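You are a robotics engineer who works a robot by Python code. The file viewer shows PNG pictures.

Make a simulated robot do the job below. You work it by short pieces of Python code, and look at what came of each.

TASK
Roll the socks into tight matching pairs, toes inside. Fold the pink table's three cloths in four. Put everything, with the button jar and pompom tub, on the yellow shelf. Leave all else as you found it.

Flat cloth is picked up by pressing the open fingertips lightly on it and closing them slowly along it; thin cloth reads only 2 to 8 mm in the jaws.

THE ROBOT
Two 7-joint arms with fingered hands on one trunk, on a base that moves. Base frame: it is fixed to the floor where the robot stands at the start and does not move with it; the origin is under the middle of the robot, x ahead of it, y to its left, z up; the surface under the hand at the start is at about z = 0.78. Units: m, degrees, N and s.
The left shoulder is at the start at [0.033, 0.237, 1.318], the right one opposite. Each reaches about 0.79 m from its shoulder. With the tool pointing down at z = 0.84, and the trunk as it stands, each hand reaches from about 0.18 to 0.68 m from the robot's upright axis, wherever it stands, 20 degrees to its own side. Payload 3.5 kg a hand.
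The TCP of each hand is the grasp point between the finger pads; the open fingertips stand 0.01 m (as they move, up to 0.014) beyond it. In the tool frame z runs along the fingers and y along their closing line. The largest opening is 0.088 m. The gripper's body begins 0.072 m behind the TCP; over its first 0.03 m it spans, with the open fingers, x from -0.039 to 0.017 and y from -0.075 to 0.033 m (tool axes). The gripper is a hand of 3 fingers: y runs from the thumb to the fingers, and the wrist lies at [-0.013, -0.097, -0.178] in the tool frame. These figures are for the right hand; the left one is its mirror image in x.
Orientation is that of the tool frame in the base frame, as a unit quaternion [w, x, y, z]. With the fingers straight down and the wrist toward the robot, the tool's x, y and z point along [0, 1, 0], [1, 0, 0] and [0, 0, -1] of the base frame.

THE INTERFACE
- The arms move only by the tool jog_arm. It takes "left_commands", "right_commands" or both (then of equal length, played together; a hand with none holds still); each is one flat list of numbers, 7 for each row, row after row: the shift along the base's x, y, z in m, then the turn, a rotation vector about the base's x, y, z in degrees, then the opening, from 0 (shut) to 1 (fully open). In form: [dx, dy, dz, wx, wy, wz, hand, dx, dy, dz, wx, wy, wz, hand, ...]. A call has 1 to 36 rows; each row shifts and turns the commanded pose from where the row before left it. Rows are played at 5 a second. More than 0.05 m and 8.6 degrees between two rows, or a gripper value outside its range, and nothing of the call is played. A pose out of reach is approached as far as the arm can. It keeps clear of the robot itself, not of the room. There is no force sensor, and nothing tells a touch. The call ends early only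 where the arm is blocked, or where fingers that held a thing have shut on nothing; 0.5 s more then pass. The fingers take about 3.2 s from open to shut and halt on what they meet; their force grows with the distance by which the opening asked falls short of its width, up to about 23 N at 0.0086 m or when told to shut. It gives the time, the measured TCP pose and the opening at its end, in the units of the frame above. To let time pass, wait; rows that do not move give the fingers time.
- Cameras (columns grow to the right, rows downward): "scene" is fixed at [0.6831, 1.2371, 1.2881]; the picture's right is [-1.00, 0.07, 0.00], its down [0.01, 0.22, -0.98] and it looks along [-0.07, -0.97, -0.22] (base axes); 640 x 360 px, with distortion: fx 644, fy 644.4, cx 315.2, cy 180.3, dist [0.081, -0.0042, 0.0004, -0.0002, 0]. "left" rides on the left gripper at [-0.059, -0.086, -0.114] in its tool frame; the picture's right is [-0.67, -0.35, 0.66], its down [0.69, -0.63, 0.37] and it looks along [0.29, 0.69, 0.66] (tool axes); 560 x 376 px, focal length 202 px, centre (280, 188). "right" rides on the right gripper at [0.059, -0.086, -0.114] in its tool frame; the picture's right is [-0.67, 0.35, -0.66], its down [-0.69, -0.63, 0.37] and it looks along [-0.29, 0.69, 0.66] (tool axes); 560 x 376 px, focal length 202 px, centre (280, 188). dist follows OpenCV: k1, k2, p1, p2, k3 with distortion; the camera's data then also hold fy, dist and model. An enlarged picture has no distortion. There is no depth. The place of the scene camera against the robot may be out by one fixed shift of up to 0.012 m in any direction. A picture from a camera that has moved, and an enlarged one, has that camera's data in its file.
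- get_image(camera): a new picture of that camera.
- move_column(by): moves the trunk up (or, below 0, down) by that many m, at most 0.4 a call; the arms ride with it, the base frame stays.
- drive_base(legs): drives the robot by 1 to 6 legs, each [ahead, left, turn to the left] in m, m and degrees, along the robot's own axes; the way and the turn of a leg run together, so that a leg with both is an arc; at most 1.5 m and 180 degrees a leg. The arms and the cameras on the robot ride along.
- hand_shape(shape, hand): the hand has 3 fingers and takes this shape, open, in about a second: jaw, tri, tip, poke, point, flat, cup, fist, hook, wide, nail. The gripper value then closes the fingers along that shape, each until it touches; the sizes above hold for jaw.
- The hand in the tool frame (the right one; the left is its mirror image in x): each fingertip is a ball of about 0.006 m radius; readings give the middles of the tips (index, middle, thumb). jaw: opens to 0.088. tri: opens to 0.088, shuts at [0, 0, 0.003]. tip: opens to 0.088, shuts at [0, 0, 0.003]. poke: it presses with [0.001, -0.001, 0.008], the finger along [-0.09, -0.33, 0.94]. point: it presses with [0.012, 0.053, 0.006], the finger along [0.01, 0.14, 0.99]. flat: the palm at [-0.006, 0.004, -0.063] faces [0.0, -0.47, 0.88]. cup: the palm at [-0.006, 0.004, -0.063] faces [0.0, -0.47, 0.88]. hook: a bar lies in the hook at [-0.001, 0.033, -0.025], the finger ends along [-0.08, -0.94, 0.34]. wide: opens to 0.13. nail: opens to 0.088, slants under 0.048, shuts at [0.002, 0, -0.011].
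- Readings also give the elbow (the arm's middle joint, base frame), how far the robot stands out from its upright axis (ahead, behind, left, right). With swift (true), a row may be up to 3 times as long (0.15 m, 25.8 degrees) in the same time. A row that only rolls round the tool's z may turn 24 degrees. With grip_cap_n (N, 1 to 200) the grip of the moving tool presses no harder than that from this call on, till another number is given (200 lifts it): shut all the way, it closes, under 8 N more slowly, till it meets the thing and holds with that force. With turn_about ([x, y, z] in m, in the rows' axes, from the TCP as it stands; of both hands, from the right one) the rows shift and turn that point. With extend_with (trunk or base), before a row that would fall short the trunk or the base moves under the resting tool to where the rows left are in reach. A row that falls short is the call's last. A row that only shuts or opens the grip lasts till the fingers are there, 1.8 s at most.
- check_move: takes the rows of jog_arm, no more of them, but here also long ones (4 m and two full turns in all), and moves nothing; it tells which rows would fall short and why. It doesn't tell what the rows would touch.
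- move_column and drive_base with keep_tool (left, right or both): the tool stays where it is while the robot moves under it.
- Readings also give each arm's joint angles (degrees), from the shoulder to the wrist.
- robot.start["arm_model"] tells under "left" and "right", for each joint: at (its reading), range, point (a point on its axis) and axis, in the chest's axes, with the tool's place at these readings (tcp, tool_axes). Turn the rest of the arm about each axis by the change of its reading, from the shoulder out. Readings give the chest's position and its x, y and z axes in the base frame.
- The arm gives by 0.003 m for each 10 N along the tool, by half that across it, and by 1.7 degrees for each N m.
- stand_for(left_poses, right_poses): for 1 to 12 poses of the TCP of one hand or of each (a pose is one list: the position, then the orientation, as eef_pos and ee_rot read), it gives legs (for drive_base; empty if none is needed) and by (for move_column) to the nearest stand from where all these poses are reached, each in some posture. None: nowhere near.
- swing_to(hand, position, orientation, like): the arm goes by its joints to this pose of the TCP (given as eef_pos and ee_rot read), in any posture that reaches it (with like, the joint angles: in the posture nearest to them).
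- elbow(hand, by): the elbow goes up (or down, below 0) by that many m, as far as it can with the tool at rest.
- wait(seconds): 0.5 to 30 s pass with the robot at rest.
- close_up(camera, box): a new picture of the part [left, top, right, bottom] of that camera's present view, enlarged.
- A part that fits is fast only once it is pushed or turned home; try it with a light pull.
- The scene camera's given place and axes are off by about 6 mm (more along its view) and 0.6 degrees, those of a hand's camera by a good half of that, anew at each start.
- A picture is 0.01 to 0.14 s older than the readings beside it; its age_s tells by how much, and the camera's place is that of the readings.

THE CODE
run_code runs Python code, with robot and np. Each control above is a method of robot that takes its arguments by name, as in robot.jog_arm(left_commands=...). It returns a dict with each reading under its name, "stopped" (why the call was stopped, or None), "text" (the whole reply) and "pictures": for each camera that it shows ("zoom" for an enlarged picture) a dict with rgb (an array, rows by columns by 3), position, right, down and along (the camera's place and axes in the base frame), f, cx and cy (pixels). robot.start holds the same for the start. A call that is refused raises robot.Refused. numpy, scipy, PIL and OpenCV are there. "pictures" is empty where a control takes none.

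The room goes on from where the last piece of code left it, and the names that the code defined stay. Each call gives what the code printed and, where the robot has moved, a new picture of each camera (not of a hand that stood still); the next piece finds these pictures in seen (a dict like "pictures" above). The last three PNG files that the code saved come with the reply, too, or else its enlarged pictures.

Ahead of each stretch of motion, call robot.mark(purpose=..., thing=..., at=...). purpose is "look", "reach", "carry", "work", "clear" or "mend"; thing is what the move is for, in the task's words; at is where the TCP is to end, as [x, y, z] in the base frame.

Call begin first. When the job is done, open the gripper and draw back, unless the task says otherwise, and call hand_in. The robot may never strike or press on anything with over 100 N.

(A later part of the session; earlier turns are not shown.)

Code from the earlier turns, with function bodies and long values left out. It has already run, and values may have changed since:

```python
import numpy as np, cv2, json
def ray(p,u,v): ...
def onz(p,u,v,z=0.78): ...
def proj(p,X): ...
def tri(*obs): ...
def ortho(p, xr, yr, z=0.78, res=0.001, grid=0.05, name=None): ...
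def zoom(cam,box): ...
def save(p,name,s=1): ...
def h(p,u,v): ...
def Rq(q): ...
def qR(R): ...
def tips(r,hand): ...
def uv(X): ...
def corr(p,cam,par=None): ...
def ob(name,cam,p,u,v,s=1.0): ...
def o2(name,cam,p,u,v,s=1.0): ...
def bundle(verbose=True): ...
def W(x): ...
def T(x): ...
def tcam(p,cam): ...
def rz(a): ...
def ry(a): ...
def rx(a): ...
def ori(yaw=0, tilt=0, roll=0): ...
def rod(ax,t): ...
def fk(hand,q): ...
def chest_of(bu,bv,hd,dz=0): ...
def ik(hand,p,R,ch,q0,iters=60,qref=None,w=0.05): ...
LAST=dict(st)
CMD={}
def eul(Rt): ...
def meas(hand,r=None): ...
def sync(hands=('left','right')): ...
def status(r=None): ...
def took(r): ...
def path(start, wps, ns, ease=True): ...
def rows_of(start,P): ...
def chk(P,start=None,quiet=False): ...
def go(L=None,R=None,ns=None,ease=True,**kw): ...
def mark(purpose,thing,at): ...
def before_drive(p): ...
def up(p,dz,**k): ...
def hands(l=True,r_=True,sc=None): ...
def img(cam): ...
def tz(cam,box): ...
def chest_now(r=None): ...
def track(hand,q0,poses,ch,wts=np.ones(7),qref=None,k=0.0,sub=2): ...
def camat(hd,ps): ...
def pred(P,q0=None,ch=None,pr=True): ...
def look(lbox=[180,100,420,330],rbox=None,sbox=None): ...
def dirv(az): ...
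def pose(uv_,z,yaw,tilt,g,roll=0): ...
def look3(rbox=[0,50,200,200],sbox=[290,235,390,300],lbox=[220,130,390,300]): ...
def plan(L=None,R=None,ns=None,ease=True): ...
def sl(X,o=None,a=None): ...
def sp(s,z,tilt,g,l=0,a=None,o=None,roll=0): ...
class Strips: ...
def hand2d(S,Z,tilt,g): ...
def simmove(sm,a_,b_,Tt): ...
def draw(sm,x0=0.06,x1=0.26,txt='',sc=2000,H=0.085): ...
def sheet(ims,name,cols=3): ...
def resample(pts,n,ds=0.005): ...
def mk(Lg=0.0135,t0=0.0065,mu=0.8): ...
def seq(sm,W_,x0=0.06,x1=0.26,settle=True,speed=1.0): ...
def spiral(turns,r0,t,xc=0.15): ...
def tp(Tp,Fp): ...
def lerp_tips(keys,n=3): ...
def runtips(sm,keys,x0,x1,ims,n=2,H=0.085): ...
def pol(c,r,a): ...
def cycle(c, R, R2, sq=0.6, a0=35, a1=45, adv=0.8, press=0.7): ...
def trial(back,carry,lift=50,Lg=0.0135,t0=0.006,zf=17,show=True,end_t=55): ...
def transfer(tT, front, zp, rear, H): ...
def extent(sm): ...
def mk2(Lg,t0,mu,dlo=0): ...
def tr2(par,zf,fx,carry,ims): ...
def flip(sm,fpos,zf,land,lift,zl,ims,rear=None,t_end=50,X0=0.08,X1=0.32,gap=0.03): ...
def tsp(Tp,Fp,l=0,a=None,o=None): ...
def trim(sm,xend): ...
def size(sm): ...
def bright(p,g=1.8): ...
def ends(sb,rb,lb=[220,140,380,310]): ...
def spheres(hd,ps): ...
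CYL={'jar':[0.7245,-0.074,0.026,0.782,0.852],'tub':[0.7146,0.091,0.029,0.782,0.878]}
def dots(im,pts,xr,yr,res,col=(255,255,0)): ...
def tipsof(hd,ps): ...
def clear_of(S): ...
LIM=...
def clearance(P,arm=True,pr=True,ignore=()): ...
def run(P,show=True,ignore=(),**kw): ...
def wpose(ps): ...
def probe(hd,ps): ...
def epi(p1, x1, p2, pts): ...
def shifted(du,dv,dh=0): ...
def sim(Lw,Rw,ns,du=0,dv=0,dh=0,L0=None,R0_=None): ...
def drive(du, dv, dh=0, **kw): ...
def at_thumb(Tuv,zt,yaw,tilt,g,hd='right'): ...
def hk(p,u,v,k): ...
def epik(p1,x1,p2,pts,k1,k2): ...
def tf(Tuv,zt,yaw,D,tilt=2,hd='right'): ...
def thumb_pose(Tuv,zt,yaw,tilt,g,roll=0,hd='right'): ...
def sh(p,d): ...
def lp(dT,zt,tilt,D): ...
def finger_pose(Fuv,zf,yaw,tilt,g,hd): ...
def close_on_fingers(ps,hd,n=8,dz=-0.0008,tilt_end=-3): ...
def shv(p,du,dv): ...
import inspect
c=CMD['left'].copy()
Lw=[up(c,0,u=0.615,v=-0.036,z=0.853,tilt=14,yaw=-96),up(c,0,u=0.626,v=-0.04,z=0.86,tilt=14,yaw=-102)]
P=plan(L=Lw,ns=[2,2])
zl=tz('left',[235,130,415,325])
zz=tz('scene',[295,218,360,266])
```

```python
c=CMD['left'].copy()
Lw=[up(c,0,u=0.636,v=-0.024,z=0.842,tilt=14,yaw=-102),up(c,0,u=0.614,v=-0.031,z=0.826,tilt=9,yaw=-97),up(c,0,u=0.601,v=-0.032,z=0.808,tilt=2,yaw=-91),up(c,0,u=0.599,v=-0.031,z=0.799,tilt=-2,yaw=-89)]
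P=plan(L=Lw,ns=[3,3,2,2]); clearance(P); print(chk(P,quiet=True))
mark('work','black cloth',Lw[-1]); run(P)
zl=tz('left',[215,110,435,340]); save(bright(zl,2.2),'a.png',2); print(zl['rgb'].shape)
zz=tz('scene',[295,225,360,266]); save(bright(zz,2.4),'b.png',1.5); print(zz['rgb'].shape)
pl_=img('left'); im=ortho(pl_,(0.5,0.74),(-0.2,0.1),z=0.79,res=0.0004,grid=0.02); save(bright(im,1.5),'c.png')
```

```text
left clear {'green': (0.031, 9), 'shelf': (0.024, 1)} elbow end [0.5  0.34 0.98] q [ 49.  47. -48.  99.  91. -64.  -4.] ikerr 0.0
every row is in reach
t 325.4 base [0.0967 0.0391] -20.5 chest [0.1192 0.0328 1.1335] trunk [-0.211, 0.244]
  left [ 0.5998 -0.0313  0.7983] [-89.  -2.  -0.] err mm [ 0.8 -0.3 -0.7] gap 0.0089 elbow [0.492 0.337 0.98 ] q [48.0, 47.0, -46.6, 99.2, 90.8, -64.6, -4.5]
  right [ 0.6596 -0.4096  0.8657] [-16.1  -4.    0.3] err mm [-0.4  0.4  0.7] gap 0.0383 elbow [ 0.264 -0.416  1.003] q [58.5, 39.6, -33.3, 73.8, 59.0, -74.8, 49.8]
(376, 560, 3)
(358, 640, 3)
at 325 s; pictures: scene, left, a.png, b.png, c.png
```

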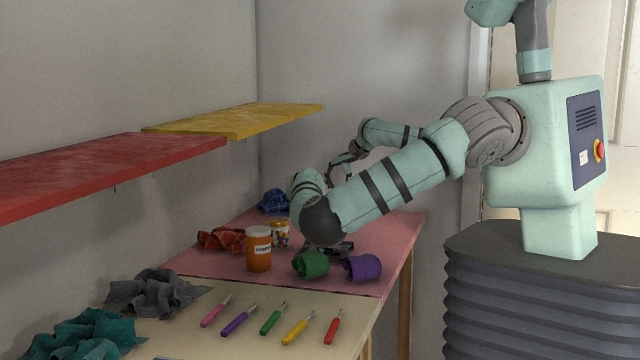

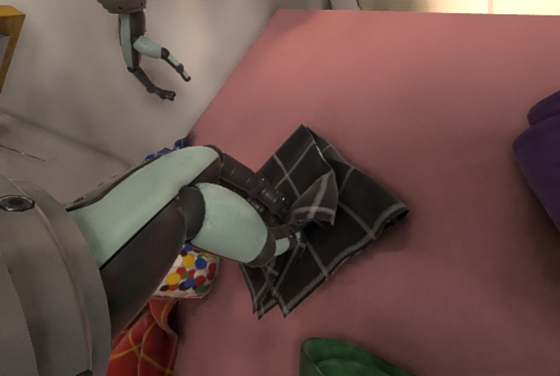

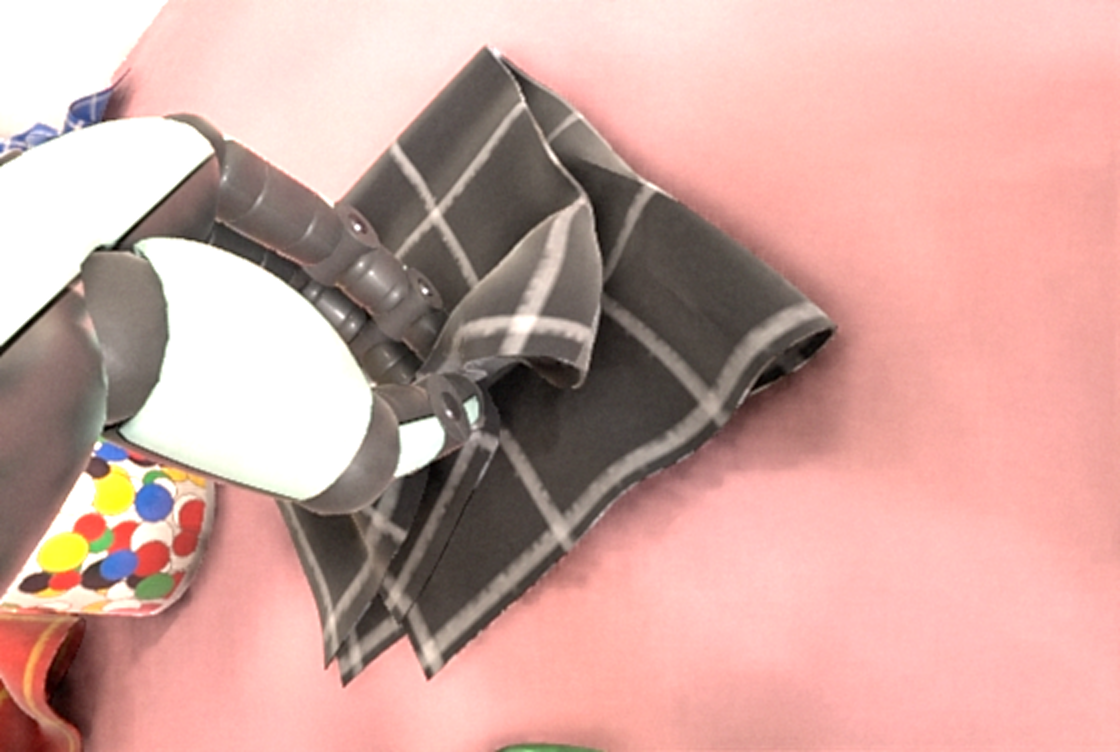

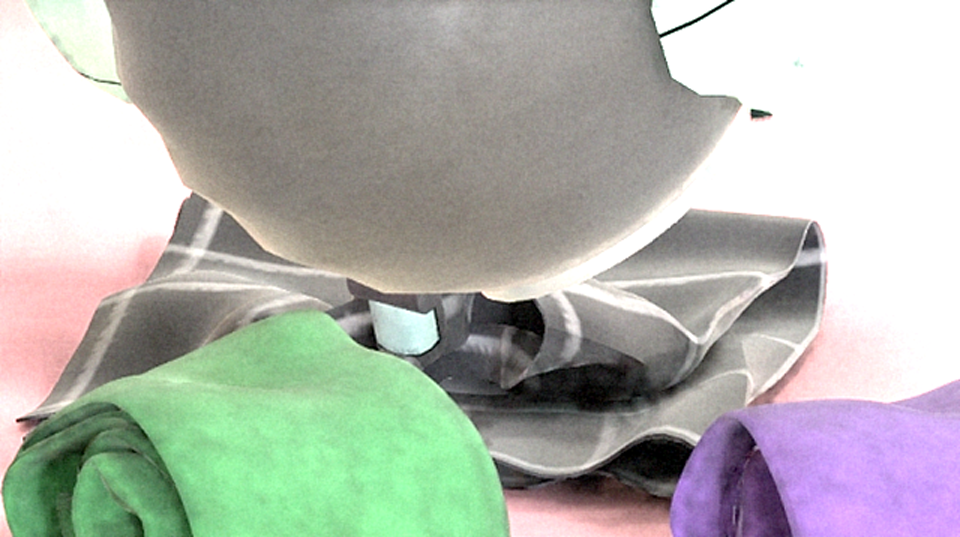

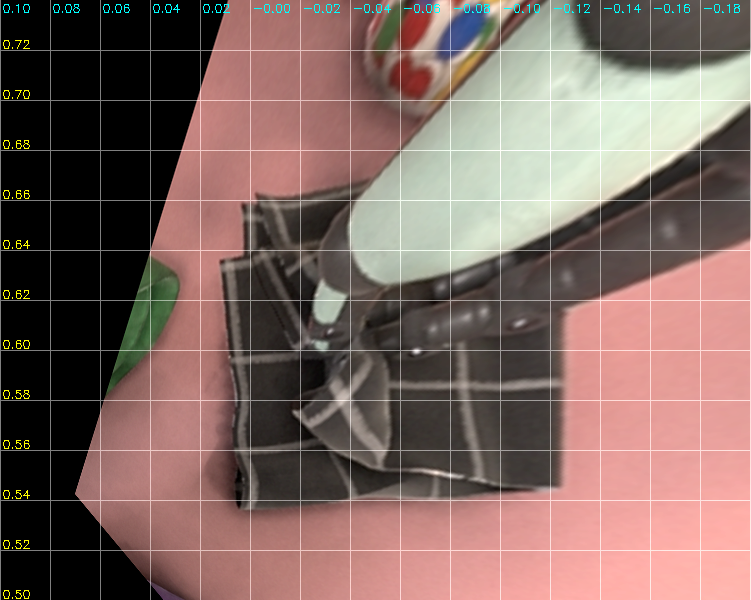

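```python
c=CMD['left'].copy(); c1=c.copy(); c1[6]=0.1
f=tipsof('left',c1)[:2].mean(0); print(f)
out=[]
for i,g in enumerate([0.1,0.16,0.22,0.28,0.34,0.40,0.44,0.44]):
    q=finger_pose(f[:2]+np.array([-0.0004,0.0004])*i,f[2],-89,-2-0.5*i,g,'left'); q[2]=c[2]-0.0004*i; out.append(q)
P={'left':np.array(out)}; print(P['left'].round(4))
mark('clear','black cloth',out[-1]); run(P)
zl=tz('left',[215,110,435,340]); save(bright(zl,2.2),'a.png',2); print(zl['rgb'].shape)
zz=tz('scene',[295,225,360,266]); save(bright(zz,2.4),'b.png',1.5); print(zz['rgb'].shape)
pl_=img('left'); im=ortho(pl_,(0.5,0.74),(-0.2,0.1),z=0.79,res=0.0004,grid=0.02); save(bright(im,1.5),'c.png')
```

```text
[ 0.6012 -0.0415  0.7964]
[[  0.599   -0.031    0.799  -89.      -2.       0.       0.1   ]
 [  0.5986  -0.0279   0.7986 -89.      -2.5      0.       0.16  ]
 [  0.5981  -0.0249   0.7982 -89.      -3.       0.       0.22  ]
 [  0.5977  -0.0218   0.7978 -89.      -3.5      0.       0.28  ]
 [  0.5972  -0.0188   0.7974 -89.      -4.       0.       0.34  ]
 [  0.5968  -0.0157   0.797  -89.      -4.5      0.       0.4   ]
 [  0.5963  -0.0136   0.7966 -89.      -5.       0.       0.44  ]
 [  0.5959  -0.0132   0.7962 -89.      -5.5      0.       0.44  ]]
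t 327.3 base [0.0967 0.0391] -20.5 chest [0.1191 0.0329 1.1335] trunk [-0.211, 0.244]
  left [ 0.5964 -0.014   0.7951] [-89.2  -5.4  -0. ] err mm [ 0.4 -0.8 -1.1] gap 0.0381 elbow [0.478 0.358 0.975] q [43.4, 49.7, -44.0, 101.5, 92.2, -60.7, -9.7]
  right [ 0.6595 -0.4095  0.8657] [-16.1  -4.    0.3] err mm [-0.5  0.5  0.7] gap 0.0383 elbow [ 0.264 -0.416  1.003] q [58.5, 39.6, -33.3, 73.7, 59.0, -74.8, 49.8]
(376, 560, 3)
(358, 640, 3)
at 327 s; pictures: scene, left, a.png, b.png, c.png
```

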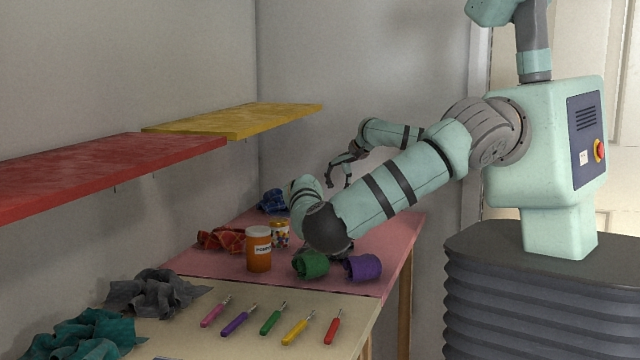

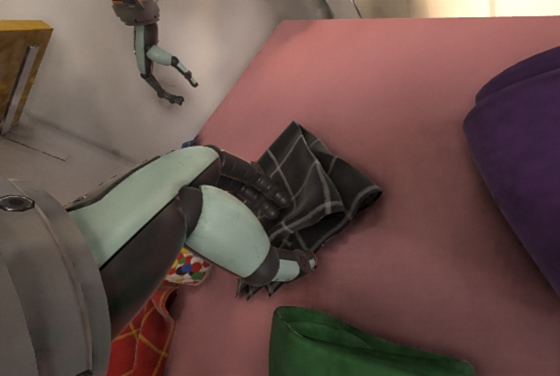

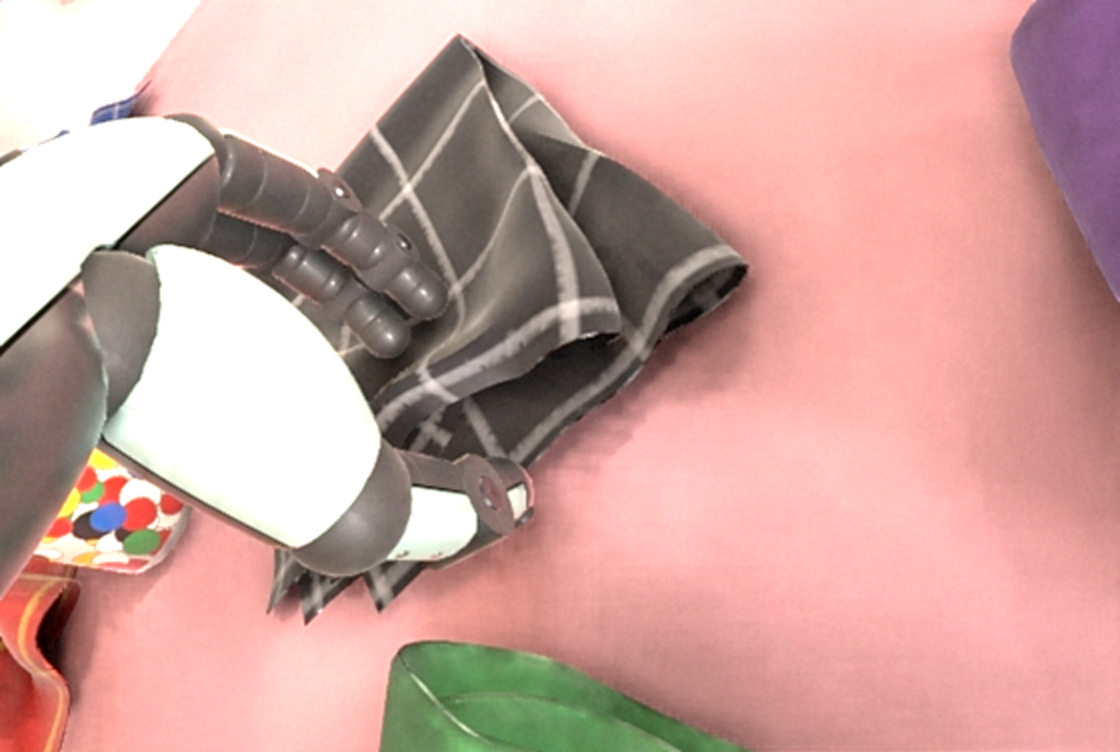

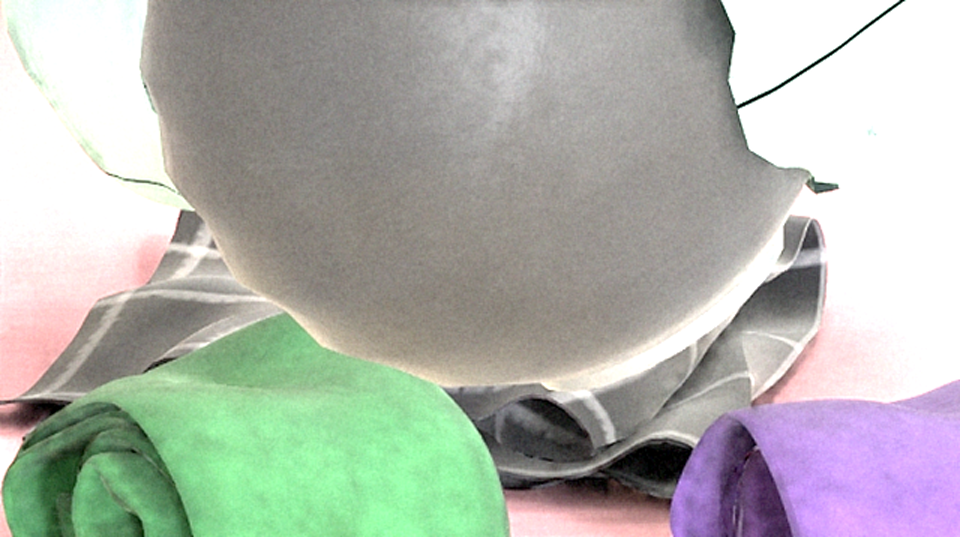

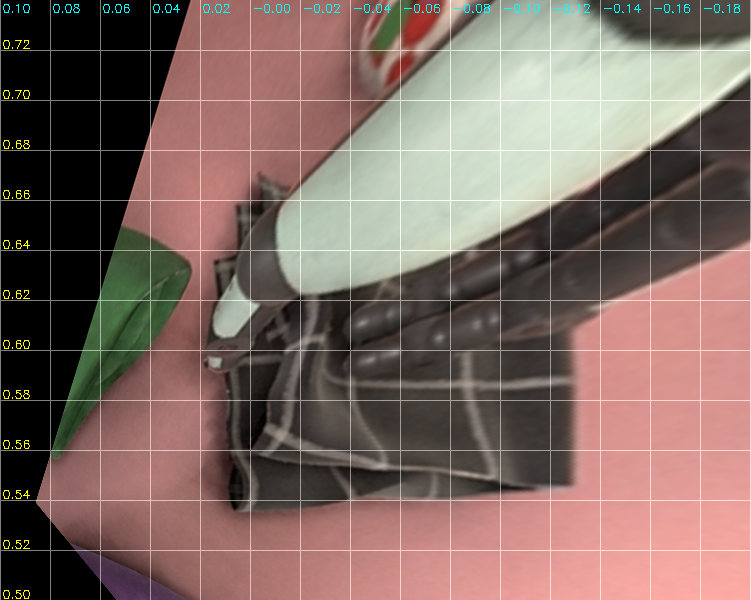

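```python
c=CMD['left'].copy(); f=tipsof('left',c)[:2].mean(0); print(f)
Lw=[finger_pose((0.596,-0.034),0.7935,-88,2,0.42,'left'),finger_pose((0.590,-0.016),0.7935,-86,8,0.28,'left'),finger_pose((0.587,-0.008),0.805,-86,8,0.28,'left'),pose((0.59,-0.03),0.89,-84,2,0.36)]
P=plan(L=Lw,ns=[2,3,1,4]); clearance(P)
mark('clear','black cloth',Lw[-1]); run(P)
pl_=img('left'); save(bright(pl_,1.6),'a.png',2)
zz=tz('scene',[290,225,365,270]); save(bright(zz,2.4),'b.png',1.5); print(zz['rgb'].shape)
im=ortho(pl_,(0.5,0.74),(-0.2,0.1),z=0.788,res=0.0004,grid=0.02); save(bright(im,1.7),'c.png')
```

```text
[ 0.5984 -0.0387  0.7956]
left clear {'green': (0.002, 5)} elbow end [0.52 0.34 1.03] q [ 59.  53. -47. 109.  95. -76.  18.] ikerr 0.0
left clear {'green': (0.002, 5)} elbow end [0.52 0.34 1.03] q [ 59.  53. -47. 109.  95. -76.  18.] ikerr 0.0
Traceback (most recent call last):
  File "code175", line 4, in <module>
    mark('clear','black cloth',Lw[-1]); run(P)
                                        ~~~^^^
  File "code79", line 35, in run
    if bad: clearance(P); raise RuntimeError('not run, too close: '+str(bad))
                          ^^^^^^^^^^^^^^^^^^^^^^^^^^^^^^^^^^^^^^^^^^^^^^^^^^^
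RuntimeError: not run, too close: [('left', 'green', (0.002, 5))]
at 327 s; pictures: none, as the robot has not moved
```

```python
Lw=[finger_pose((0.596,-0.034),0.7935,-88,2,0.41,'left'),finger_pose((0.590,-0.016),0.7935,-86,9,0.24,'left'),finger_pose((0.588,-0.013),0.806,-86,9,0.24,'left'),pose((0.59,-0.03),0.89,-84,2,0.36)]
P=plan(L=Lw,ns=[2,3,1,4]); clearance(P)
mark('clear','black cloth',Lw[-1]); run(P)
pl_=img('left'); save(bright(pl_,1.6),'a.png',2)
zz=tz('scene',[290,225,365,270]); save(bright(zz,2.4),'b.png',1.5); print(zz['rgb'].shape)
im=ortho(pl_,(0.5,0.74),(-0.2,0.1),z=0.788,res=0.0004,grid=0.02); save(bright(im,1.7),'c.png')
```

```text
left clear {'green': (0.008, 0)} elbow end [0.52 0.34 1.03] q [ 59.  53. -47. 109.  95. -76.  18.] ikerr 0.0
t 329.7 base [0.0967 0.0391] -20.5 chest [0.1192 0.0327 1.1335] trunk [-0.211, 0.244]
  left [ 0.5911 -0.0317  0.8895] [-84.    2.   -0.3] err mm [ 1.1 -1.7 -0.5] gap 0.0316 elbow [0.52  0.337 1.037] q [59.0, 53.2, -47.4, 109.3, 95.6, -75.3, 17.9]
  right [ 0.6596 -0.4096  0.8656] [-16.1  -3.9   0.3] err mm [-0.4  0.4  0.6] gap 0.0383 elbow [ 0.264 -0.416  1.003] q [58.5, 39.6, -33.3, 73.8, 59.0, -74.8, 49.8]
(358, 640, 3)
at 330 s; pictures: scene, left, a.png, b.png, c.png
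```

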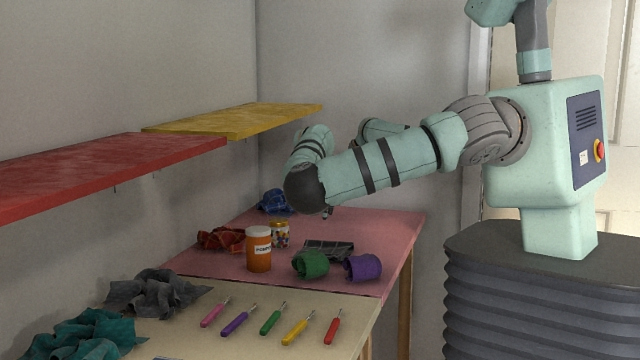

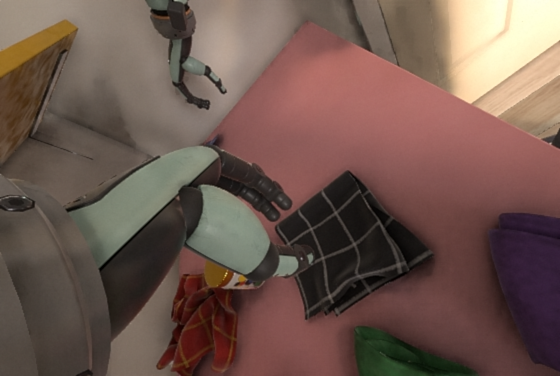

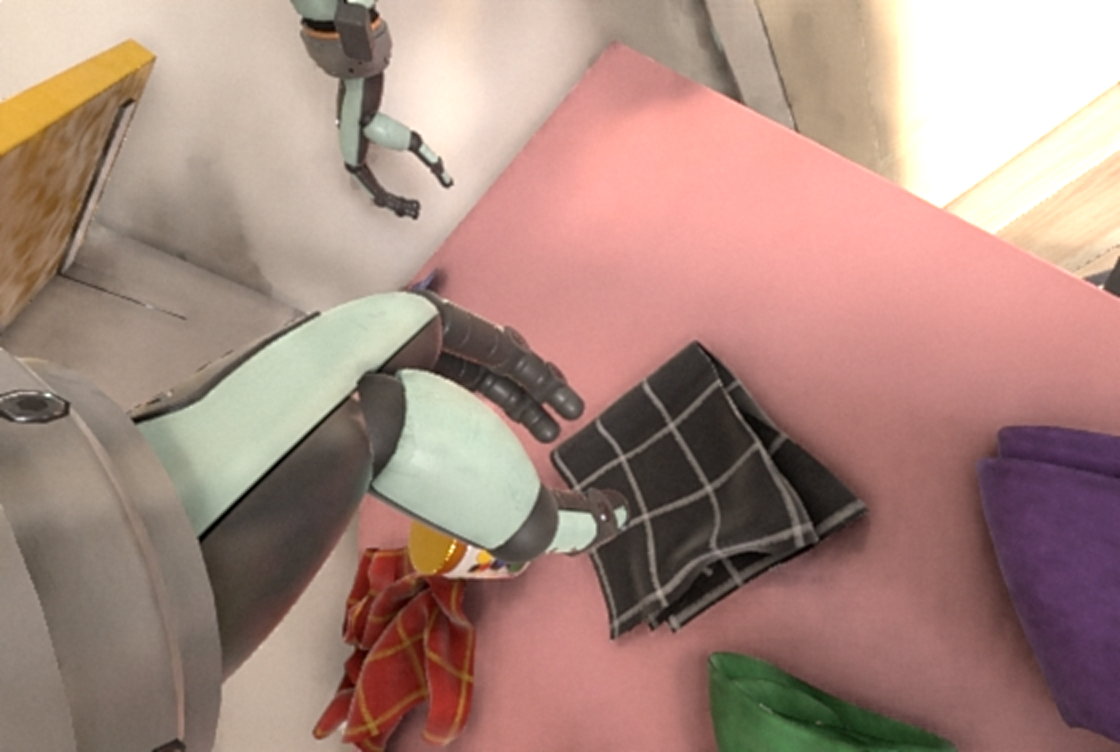

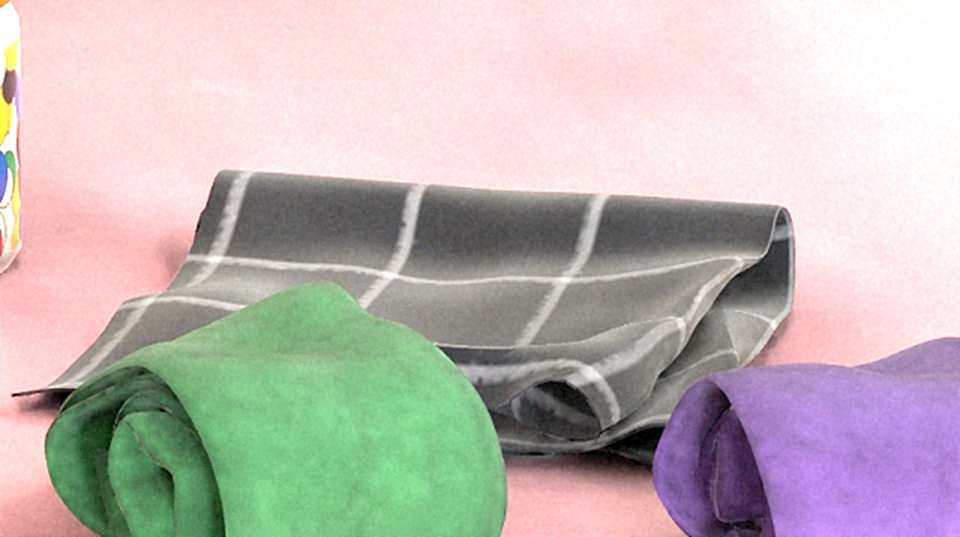

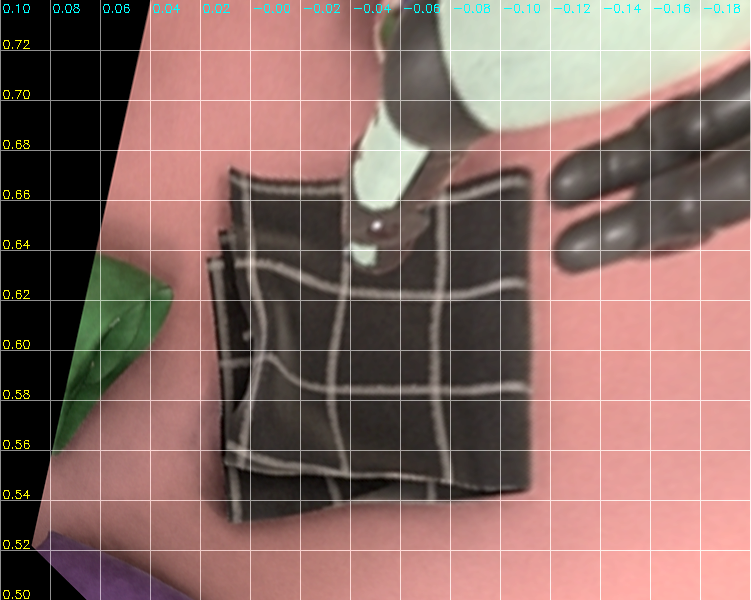

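```python
zl=tz('left',[265,160,445,330]); save(bright(zl,2.3),'a.png',2)
zr=tz('left',[140,250,280,376]); save(bright(zr,1.9),'b.png',2)
zs=tz('scene',[185,215,275,265]); save(bright(zs,2.0),'c.png',1.5)
```

```text
at 330 s; pictures: a.png, b.png, c.png
```

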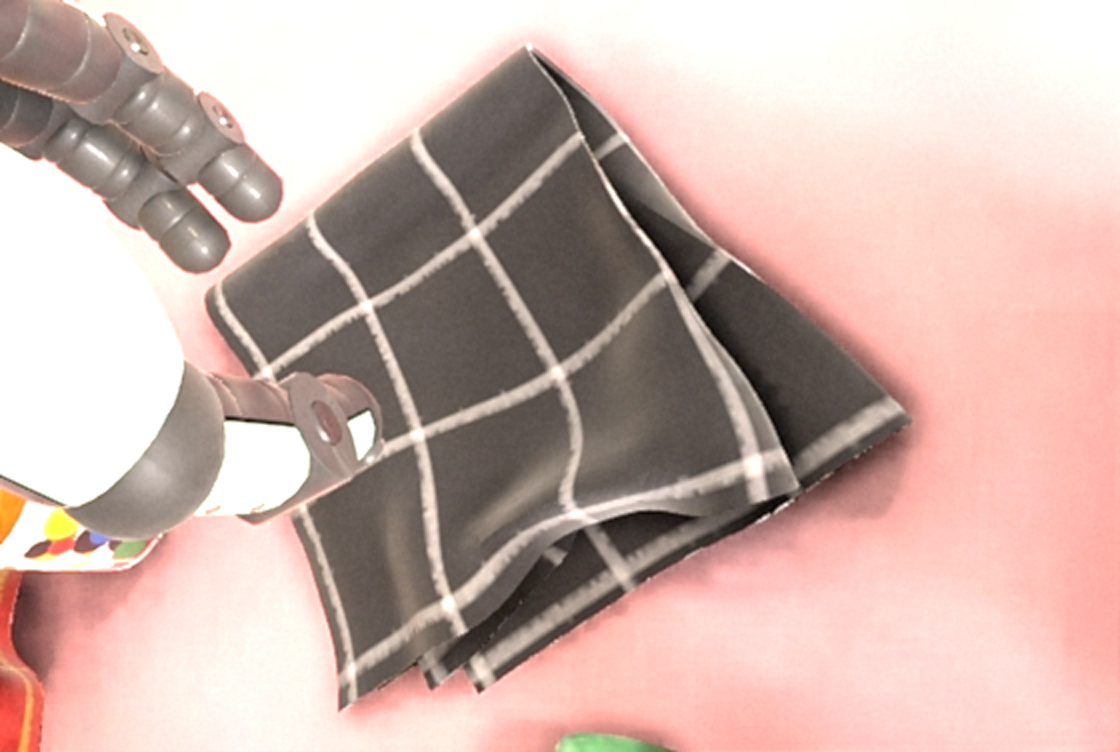

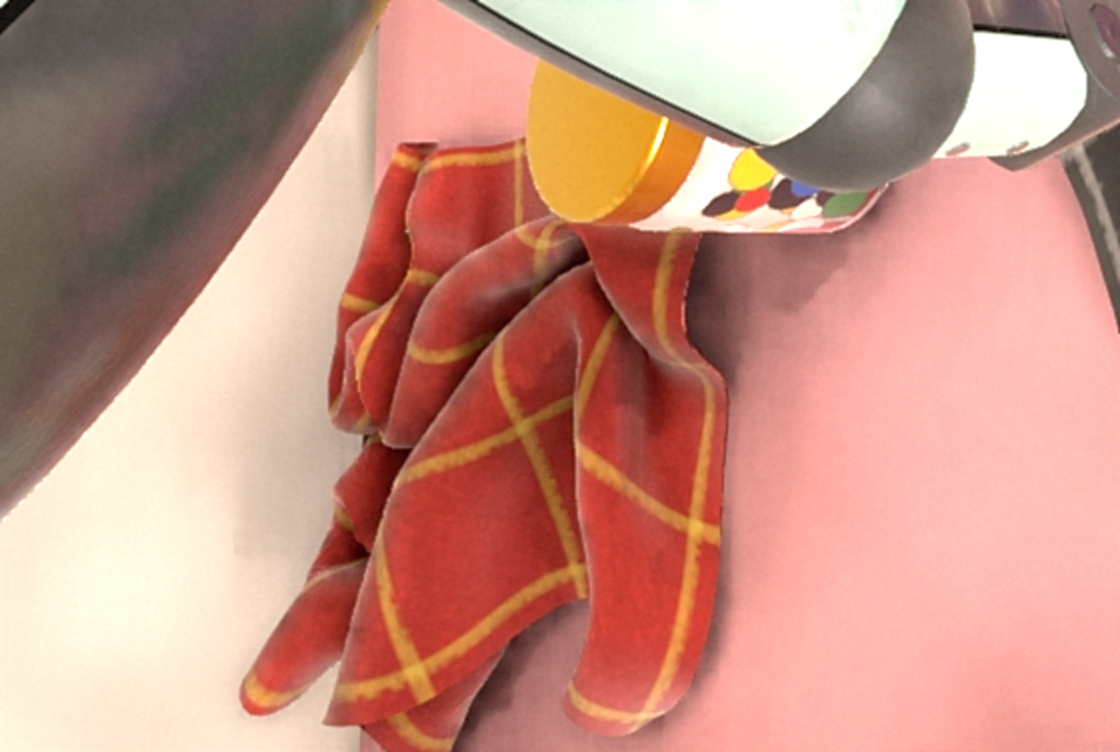

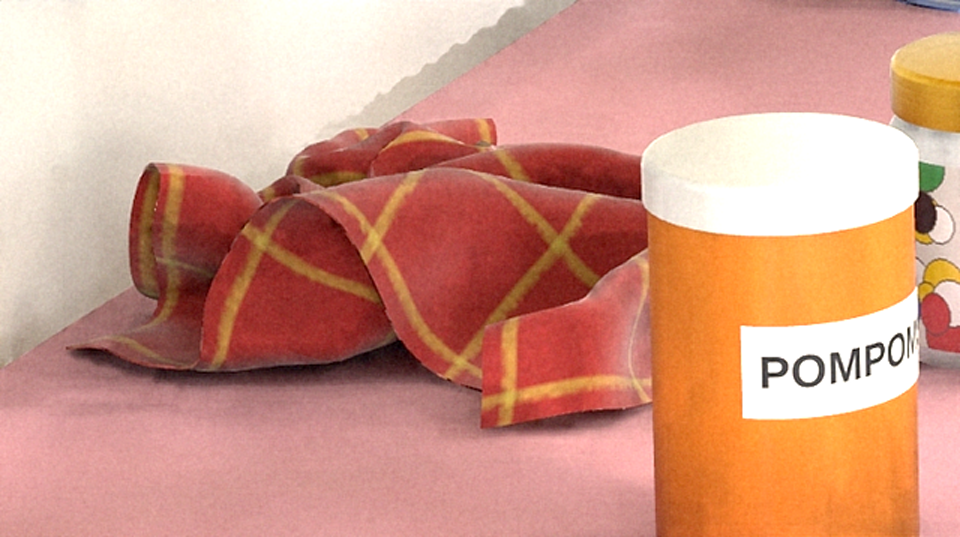

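```python
S=lambda a,b:hk(zs,a,b,1.5); Lz=lambda a,b:hk(zr,a,b,2)
for n,a,b in [('FL?',(483,428),(660,728)),('FL2',(483,428),(625,737)),('FL3',(483,428),(567,708)),('top',(485,325),(567,690)),('top2',(485,325),(660,728)),('cross',(506,400),(648,715)),('x1',(557,247),(523,428)),('x2',(372,247),(415,678)),('x3',(457,368),(577,575)),('x4',(637,385),(697,530))]:
    print(n,tri(S(*a),Lz(*b)))
im=ortho(zr,(0.72,0.98),(-0.18,0.1),z=0.795,res=0.0004,grid=0.02); save(bright(im,1.7),'c.png')
print(zr['position'],zs['position'])
```

```text
FL? (array([0.8177, 0.0202, 0.7834]), [0.0007, 0.0007])
FL2 (array([0.82  , 0.0196, 0.7863]), [0.0043, 0.0043])
FL3 (array([0.8267, 0.0114, 0.7883]), [0.0102, 0.0102])
top (array([0.8213, 0.0089, 0.8036]), [0.0004, 0.0004])
top2 (array([0.8105, 0.0209, 0.8006]), [0.0087, 0.0087])
cross (array([0.8129, 0.0178, 0.7897]), [0.0007, 0.0007])
x1 (array([ 0.8259, -0.0428,  0.807 ]), [0.0012, 0.0012])
x2 (array([ 0.8554, -0.0042,  0.8166]), [0.0019, 0.0019])
x3 (array([ 0.8394, -0.0139,  0.7854]), [0.0014, 0.0014])
x4 (array([ 0.7928, -0.0096,  0.7867]), [0.0011, 0.0011])
[0.5285 0.0385 1.0035] [0.205  1.3886 1.2899]
at 330 s; pictures: c.png
```

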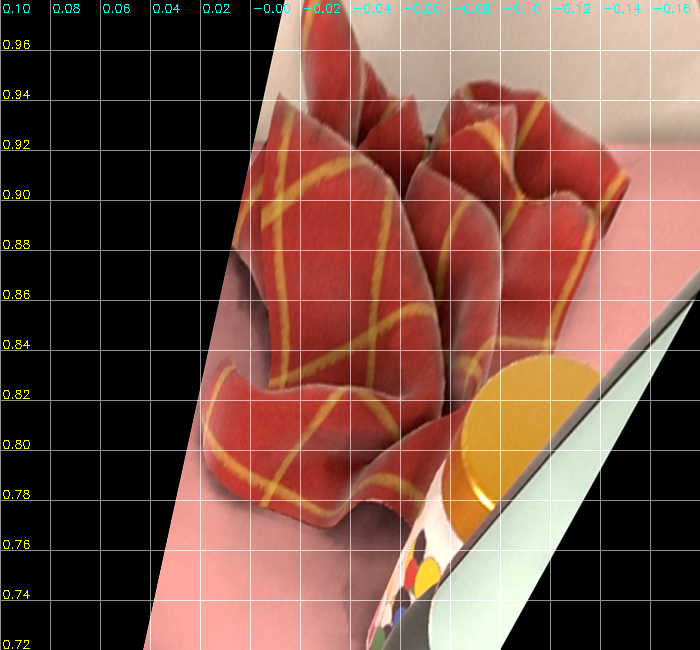

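```python
CYL['black']=[0.603,-0.048,0.075,0.782,0.80]; LIM['black']=0.004
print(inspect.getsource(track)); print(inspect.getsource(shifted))
am=robot.start['arm_model']['right']; print([ (j['range']) for j in am['joints']] if 'joints' in am else am)
for uh in (0.48,0.54,0.60):
  for tl in (-3,-25):
    print('uh',uh,'tilt',tl)
    Lw=[pose((0.66,-0.16),0.92,-35,tl,0),pose((uh,-0.16),1.02,-35,tl,0),pose((uh+0.165,-0.16),0.86,-35,tl,0),pose((uh+0.035,-0.16),0.80,-35,-3,0)]
    Rw=[pose((0.66,-0.375),0.92,-16,tl,0),pose((uh,-0.375),1.02,-16,tl,0),pose((uh+0.165,-0.375),0.86,-16,tl,0),pose((uh+0.035,-0.375),0.80,-16,-3,0)]
    sim(Lw,Rw,[8,8,10,8])
```

```text
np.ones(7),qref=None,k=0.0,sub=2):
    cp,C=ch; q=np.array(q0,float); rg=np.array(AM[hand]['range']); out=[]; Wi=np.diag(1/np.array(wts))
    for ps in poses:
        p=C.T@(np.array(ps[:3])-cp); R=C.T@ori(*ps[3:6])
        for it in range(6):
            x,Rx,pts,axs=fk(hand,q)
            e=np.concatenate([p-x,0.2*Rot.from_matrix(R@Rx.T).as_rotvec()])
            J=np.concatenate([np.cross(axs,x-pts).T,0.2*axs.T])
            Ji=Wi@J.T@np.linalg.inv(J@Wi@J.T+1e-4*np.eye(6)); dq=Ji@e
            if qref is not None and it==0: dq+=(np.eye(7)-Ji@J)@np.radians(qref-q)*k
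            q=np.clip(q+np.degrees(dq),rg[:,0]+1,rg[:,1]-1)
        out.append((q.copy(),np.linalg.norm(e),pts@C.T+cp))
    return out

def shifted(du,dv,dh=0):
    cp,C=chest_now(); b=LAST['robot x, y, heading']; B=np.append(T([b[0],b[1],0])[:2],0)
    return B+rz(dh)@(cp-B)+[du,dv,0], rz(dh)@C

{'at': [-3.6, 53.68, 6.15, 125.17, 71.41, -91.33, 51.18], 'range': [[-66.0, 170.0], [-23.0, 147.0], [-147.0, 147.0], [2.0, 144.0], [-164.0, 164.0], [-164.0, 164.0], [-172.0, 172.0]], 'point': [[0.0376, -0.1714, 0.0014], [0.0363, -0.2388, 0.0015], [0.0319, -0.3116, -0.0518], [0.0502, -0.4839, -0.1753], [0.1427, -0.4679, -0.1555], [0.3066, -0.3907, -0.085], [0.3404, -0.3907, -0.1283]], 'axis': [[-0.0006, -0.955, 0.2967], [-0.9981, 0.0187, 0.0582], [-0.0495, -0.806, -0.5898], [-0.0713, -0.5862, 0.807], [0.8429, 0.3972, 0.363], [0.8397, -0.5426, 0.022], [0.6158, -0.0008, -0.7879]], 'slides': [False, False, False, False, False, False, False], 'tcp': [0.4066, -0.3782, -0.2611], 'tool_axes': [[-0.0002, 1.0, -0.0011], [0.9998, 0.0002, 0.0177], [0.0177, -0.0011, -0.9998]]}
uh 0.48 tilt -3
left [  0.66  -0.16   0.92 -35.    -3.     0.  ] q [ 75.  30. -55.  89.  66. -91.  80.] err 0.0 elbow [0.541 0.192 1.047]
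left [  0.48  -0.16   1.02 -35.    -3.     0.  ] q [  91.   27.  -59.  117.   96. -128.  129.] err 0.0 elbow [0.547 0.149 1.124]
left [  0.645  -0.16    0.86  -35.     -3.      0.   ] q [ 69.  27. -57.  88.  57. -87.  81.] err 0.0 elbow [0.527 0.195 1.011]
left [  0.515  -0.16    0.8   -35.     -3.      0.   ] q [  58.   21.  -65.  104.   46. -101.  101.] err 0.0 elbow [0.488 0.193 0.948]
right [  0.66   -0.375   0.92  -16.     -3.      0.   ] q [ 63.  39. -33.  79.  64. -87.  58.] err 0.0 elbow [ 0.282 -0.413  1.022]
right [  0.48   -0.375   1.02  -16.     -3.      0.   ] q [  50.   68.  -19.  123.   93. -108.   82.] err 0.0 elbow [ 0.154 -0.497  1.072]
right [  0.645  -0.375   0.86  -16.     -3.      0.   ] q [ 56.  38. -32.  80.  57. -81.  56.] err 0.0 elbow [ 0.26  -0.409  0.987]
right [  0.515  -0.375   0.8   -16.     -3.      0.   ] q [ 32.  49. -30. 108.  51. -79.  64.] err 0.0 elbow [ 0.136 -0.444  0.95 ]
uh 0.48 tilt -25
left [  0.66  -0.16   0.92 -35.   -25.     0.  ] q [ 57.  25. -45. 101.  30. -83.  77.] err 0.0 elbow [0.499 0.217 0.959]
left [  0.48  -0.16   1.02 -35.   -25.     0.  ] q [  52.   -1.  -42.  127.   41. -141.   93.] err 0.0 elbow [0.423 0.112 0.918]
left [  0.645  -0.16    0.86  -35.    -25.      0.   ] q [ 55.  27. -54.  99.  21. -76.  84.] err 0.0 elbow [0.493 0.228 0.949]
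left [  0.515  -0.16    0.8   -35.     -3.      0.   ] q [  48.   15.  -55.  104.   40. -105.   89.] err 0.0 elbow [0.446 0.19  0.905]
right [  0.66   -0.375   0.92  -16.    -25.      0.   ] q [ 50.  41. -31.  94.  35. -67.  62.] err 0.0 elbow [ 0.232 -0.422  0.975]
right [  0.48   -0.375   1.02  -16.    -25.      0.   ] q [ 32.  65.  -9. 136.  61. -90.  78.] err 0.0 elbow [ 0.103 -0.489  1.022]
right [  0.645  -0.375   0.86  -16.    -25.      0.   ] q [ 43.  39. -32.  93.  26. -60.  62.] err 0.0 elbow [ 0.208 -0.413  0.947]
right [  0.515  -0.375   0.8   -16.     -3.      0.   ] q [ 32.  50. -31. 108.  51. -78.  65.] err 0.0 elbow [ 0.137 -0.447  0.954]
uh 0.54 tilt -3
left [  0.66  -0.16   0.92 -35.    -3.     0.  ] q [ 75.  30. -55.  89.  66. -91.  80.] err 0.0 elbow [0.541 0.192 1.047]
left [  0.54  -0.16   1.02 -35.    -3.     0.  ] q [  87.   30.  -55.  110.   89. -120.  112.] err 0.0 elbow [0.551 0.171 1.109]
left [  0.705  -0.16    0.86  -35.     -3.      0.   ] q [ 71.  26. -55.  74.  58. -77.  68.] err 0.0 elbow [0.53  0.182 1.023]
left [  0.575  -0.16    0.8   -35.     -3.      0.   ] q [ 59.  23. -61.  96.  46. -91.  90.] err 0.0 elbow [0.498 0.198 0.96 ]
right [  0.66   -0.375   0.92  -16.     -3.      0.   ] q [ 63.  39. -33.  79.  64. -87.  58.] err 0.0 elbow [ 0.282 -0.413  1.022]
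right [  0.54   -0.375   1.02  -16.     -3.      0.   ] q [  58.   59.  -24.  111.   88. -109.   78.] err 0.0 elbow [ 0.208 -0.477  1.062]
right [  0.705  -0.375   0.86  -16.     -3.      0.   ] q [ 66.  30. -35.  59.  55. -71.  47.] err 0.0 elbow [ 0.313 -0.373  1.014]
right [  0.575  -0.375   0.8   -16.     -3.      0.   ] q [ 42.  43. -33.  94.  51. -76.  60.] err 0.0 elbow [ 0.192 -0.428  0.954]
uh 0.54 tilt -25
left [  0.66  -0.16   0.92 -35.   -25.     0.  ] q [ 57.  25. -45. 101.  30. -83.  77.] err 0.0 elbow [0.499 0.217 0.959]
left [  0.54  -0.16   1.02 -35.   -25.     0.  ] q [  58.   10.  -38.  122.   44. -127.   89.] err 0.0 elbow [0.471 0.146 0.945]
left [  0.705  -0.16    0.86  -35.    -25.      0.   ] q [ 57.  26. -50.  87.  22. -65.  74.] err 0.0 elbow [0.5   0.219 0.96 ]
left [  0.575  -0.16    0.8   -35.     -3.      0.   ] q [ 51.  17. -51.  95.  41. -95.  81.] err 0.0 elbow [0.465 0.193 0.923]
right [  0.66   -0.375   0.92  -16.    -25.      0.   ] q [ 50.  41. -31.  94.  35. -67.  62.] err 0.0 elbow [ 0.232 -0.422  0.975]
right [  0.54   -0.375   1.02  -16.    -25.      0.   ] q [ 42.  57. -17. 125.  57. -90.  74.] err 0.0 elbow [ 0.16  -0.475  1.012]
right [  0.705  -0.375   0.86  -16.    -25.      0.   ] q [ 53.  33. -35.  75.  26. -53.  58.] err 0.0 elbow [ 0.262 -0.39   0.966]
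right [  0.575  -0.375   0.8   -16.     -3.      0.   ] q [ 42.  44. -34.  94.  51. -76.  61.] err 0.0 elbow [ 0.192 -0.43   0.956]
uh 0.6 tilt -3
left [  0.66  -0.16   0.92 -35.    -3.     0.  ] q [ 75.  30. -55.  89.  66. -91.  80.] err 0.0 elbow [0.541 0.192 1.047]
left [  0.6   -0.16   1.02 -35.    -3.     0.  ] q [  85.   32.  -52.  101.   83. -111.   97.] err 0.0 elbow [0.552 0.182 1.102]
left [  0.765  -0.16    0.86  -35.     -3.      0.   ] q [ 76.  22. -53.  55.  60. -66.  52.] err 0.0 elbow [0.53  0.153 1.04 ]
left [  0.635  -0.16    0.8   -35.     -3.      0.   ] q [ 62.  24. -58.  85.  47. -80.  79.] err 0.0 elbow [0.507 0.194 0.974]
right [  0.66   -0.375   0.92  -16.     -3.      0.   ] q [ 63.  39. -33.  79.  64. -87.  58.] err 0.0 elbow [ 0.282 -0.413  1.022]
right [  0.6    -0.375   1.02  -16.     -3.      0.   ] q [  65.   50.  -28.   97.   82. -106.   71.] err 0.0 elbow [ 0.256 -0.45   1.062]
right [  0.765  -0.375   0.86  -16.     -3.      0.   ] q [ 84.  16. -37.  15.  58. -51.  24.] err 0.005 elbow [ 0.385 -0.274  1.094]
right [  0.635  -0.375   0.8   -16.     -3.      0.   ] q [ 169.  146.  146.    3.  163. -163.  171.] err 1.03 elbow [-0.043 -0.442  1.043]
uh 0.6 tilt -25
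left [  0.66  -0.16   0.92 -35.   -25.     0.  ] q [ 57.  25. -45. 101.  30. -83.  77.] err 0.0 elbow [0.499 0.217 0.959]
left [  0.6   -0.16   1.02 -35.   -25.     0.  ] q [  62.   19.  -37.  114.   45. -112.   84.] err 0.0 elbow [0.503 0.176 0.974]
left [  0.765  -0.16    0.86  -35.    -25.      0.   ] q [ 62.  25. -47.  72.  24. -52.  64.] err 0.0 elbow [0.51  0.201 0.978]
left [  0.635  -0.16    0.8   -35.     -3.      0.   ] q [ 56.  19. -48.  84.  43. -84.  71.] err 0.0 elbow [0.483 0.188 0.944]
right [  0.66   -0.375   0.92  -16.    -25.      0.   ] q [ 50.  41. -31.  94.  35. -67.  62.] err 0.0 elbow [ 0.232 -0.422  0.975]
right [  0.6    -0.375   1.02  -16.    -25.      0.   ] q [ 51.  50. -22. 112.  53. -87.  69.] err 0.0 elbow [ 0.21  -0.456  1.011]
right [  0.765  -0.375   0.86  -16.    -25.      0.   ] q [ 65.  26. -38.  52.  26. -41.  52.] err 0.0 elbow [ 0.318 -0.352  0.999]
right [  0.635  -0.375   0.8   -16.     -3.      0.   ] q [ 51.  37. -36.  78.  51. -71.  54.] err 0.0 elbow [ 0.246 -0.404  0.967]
at 330 s; pictures: none, as the robot has not moved
```

```python
def swivel(hd,q,ps,ch,dz):
    cp,C=ch; q=np.array(q,float); z0=(fk(hd,q)[2]@C.T+cp)[3,2]
    for it in range(200):
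        x,Rx,pts,axs=fk(hd,q); J=np.concatenate([np.cross(axs,x-pts).T,0.2*axs.T]); n=np.linalg.svd(J)[2][-1]
        za=(fk(hd,q+n*0.2)[2]@C.T+cp)[3,2]; zc=(pts@C.T+cp)[3,2]
        if abs(zc-z0)>=abs(dz): break
        q=q+n*np.sign((za-zc)*dz)*1.0; q=track(hd,q,[ps],ch)[0][0]
    return q
def ride(ps,b0,b1):
    s=np.array(ps,float); dh=b1[2]-b0[2]; s[:3]=np.array([b1[0],b1[1],0])+rz(dh)@(s[:3]-np.array([b0[0],b0[1],0])); s[3]+=dh; return s
def basenow():
    b=LAST['robot x, y, heading']; return np.array([*T([b[0],b[1],0])[:2],b[2]+20.3])
def chest_at(b): b0=basenow(); return shifted(b[0]-b0[0],b[1]-b0[1],b[2]-b0[2])
def seq(hd,q,ps,b,wps,ns,pr=True):
    Pp=path(ps,wps,ns); o=track(hd,q,Pp,chest_at(b)); E=np.array([x[2][3] for x in o])
    if pr:
        for i in np.cumsum(ns)-1: print('  ',hd,np.round(Pp[i][:5],3),'q',o[i][0].round(),'err',round(o[i][1],3),'elbow',o[i][2][3].round(3))
    return o[-1][0],Pp[-1]
bF=basenow(); bB=np.array([0.14,0.025,-7.0]); print(bF)
for tuck in (-0.03,-0.06):
    print('tuck',tuck)
    q=swivel('right',LAST['right_joint angles'],CMD['right'],chest_now(),tuck); ps=CMD['right']
    pre=ride(pose((0.75,-0.17),0.835,-5,-3,0.365),bB,bF)
    q,ps=seq('right',q,ps,bF,[pre],[8]); ps=ride(ps,bF,bB)
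    q,ps=seq('right',q,ps,bB,[pose((0.81,-0.1),0.79,-5,-2,0),pose((0.76,-0.2),0.89,-5,-25,0)],[8,8]); ps=ride(ps,bB,bF); print(ps.round(3))
    q,ps=seq('right',q,ps,bF,[pose((0.55,-0.375),1.02,-16,-25,0),pose((0.715,-0.375),0.86,-16,-20,0),pose((0.585,-0.375),0.80,-16,-3,0)],[8,8,8])
```

```text
[  0.0967   0.0391 -20.5   ]
tuck -0.03
   right [  0.644  -0.293   0.835 -18.5    -3.   ] q [ 50.  21. -26.  84.  42. -92.  62.] err 0.0 elbow [ 0.271 -0.34   0.932]
   right [ 0.81 -0.1   0.79 -5.   -2.  ] q [ 64.  10. -33.  51.  33. -72.  59.] err 0.0 elbow [ 0.446 -0.226  0.973]
   right [  0.76  -0.2    0.89  -5.   -25.  ] q [ 44.  29. -27.  98.  24. -75.  65.] err 0.0 elbow [ 0.366 -0.347  0.925]
[  0.647  -0.324   0.89  -18.5   -25.      0.      0.   ]
   right [  0.55   -0.375   1.02  -16.    -25.   ] q [ 41.  45. -10. 122.  56. -97.  65.] err 0.0 elbow [ 0.184 -0.441  0.966]
   right [  0.715  -0.375   0.86  -16.    -20.   ] q [ 55.  27. -27.  69.  31. -57.  48.] err 0.0 elbow [ 0.281 -0.367  0.963]
   right [  0.585  -0.375   0.8   -16.     -3.   ] q [ 39.  35. -24.  91.  48. -80.  53.] err 0.0 elbow [ 0.199 -0.399  0.927]
tuck -0.06
   right [  0.644  -0.293   0.835 -18.5    -3.   ] q [ 46.   6.  -7.  84.  29. -95.  46.] err 0.0 elbow [ 0.272 -0.271  0.902]
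   right [ 0.81 -0.1   0.79 -5.   -2.  ] q [ 60.   1. -14.  51.  20. -73.  49.] err 0.0 elbow [ 0.434 -0.195  0.956]
   right [  0.76  -0.2    0.89  -5.   -25.  ] q [ 38.  14. -12.  98.  19. -75.  46.] err 0.0 elbow [ 0.351 -0.28   0.885]
[  0.647  -0.324   0.89  -18.5   -25.      0.      0.   ]
   right [  0.55   -0.375   1.02  -16.    -25.   ] q [  40.   20.    6.  122.   50. -110.   46.] err 0.0 elbow [ 0.228 -0.344  0.903]
   right [  0.715  -0.375   0.86  -16.    -20.   ] q [ 52.  16.  -9.  69.  25. -61.  33.] err 0.0 elbow [ 0.285 -0.323  0.935]
   right [  0.585  -0.375   0.8   -16.     -3.   ] q [ 35.  18.  -4.  91.  39. -89.  37.] err 0.0 elbow [ 0.209 -0.326  0.882]
at 330 s; pictures: none, as the robot has not moved
```

```python
preR=ride(pose((0.745,-0.17),0.835,5,-3,0.365),bB,bF); preL=ride(pose((0.675,0.025),0.90,-50,-3,0.40),bB,bF)
print(preR.round(3),preL.round(3))
# check the swing
for f in np.linspace(0,1,6):
    b=bF+(bB-bF)*f
    for hd,p in (('left',preL),('right',preR)):
        c=clear_of(spheres(hd,ride(p,bF,b))); print(round(f,1),hd,{k:round(v,3) for k,v in c.items() if v<0.04},end=' | ')
    print()
P=plan(L=[preL],R=[preR],ns=[7]); clearance(P); print(chk(P,quiet=True))
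```

```text
[ 0.64  -0.292  0.835 -8.5   -3.     0.     0.365] [  0.617  -0.086   0.9   -63.5    -3.      0.      0.4  ]
0.0 left {} | 0.0 right {} | 
0.2 left {} | 0.2 right {} | 
0.4 left {} | 0.4 right {} | 
0.6 left {} | 0.6 right {} | 
0.8 left {} | 0.8 right {} | 
1.0 left {} | 1.0 right {} | 
left clear {} elbow end [0.53 0.29 1.03] q [ 62.  45. -49. 106.  76. -76.  45.] ikerr 0.0
right clear {'wallR': (0.04, 0)} elbow end [ 0.27 -0.39  0.97] q [ 54.  33. -39.  86.  54. -80.  59.] ikerr 0.0
every row is in reach
at 330 s; pictures: scene
```

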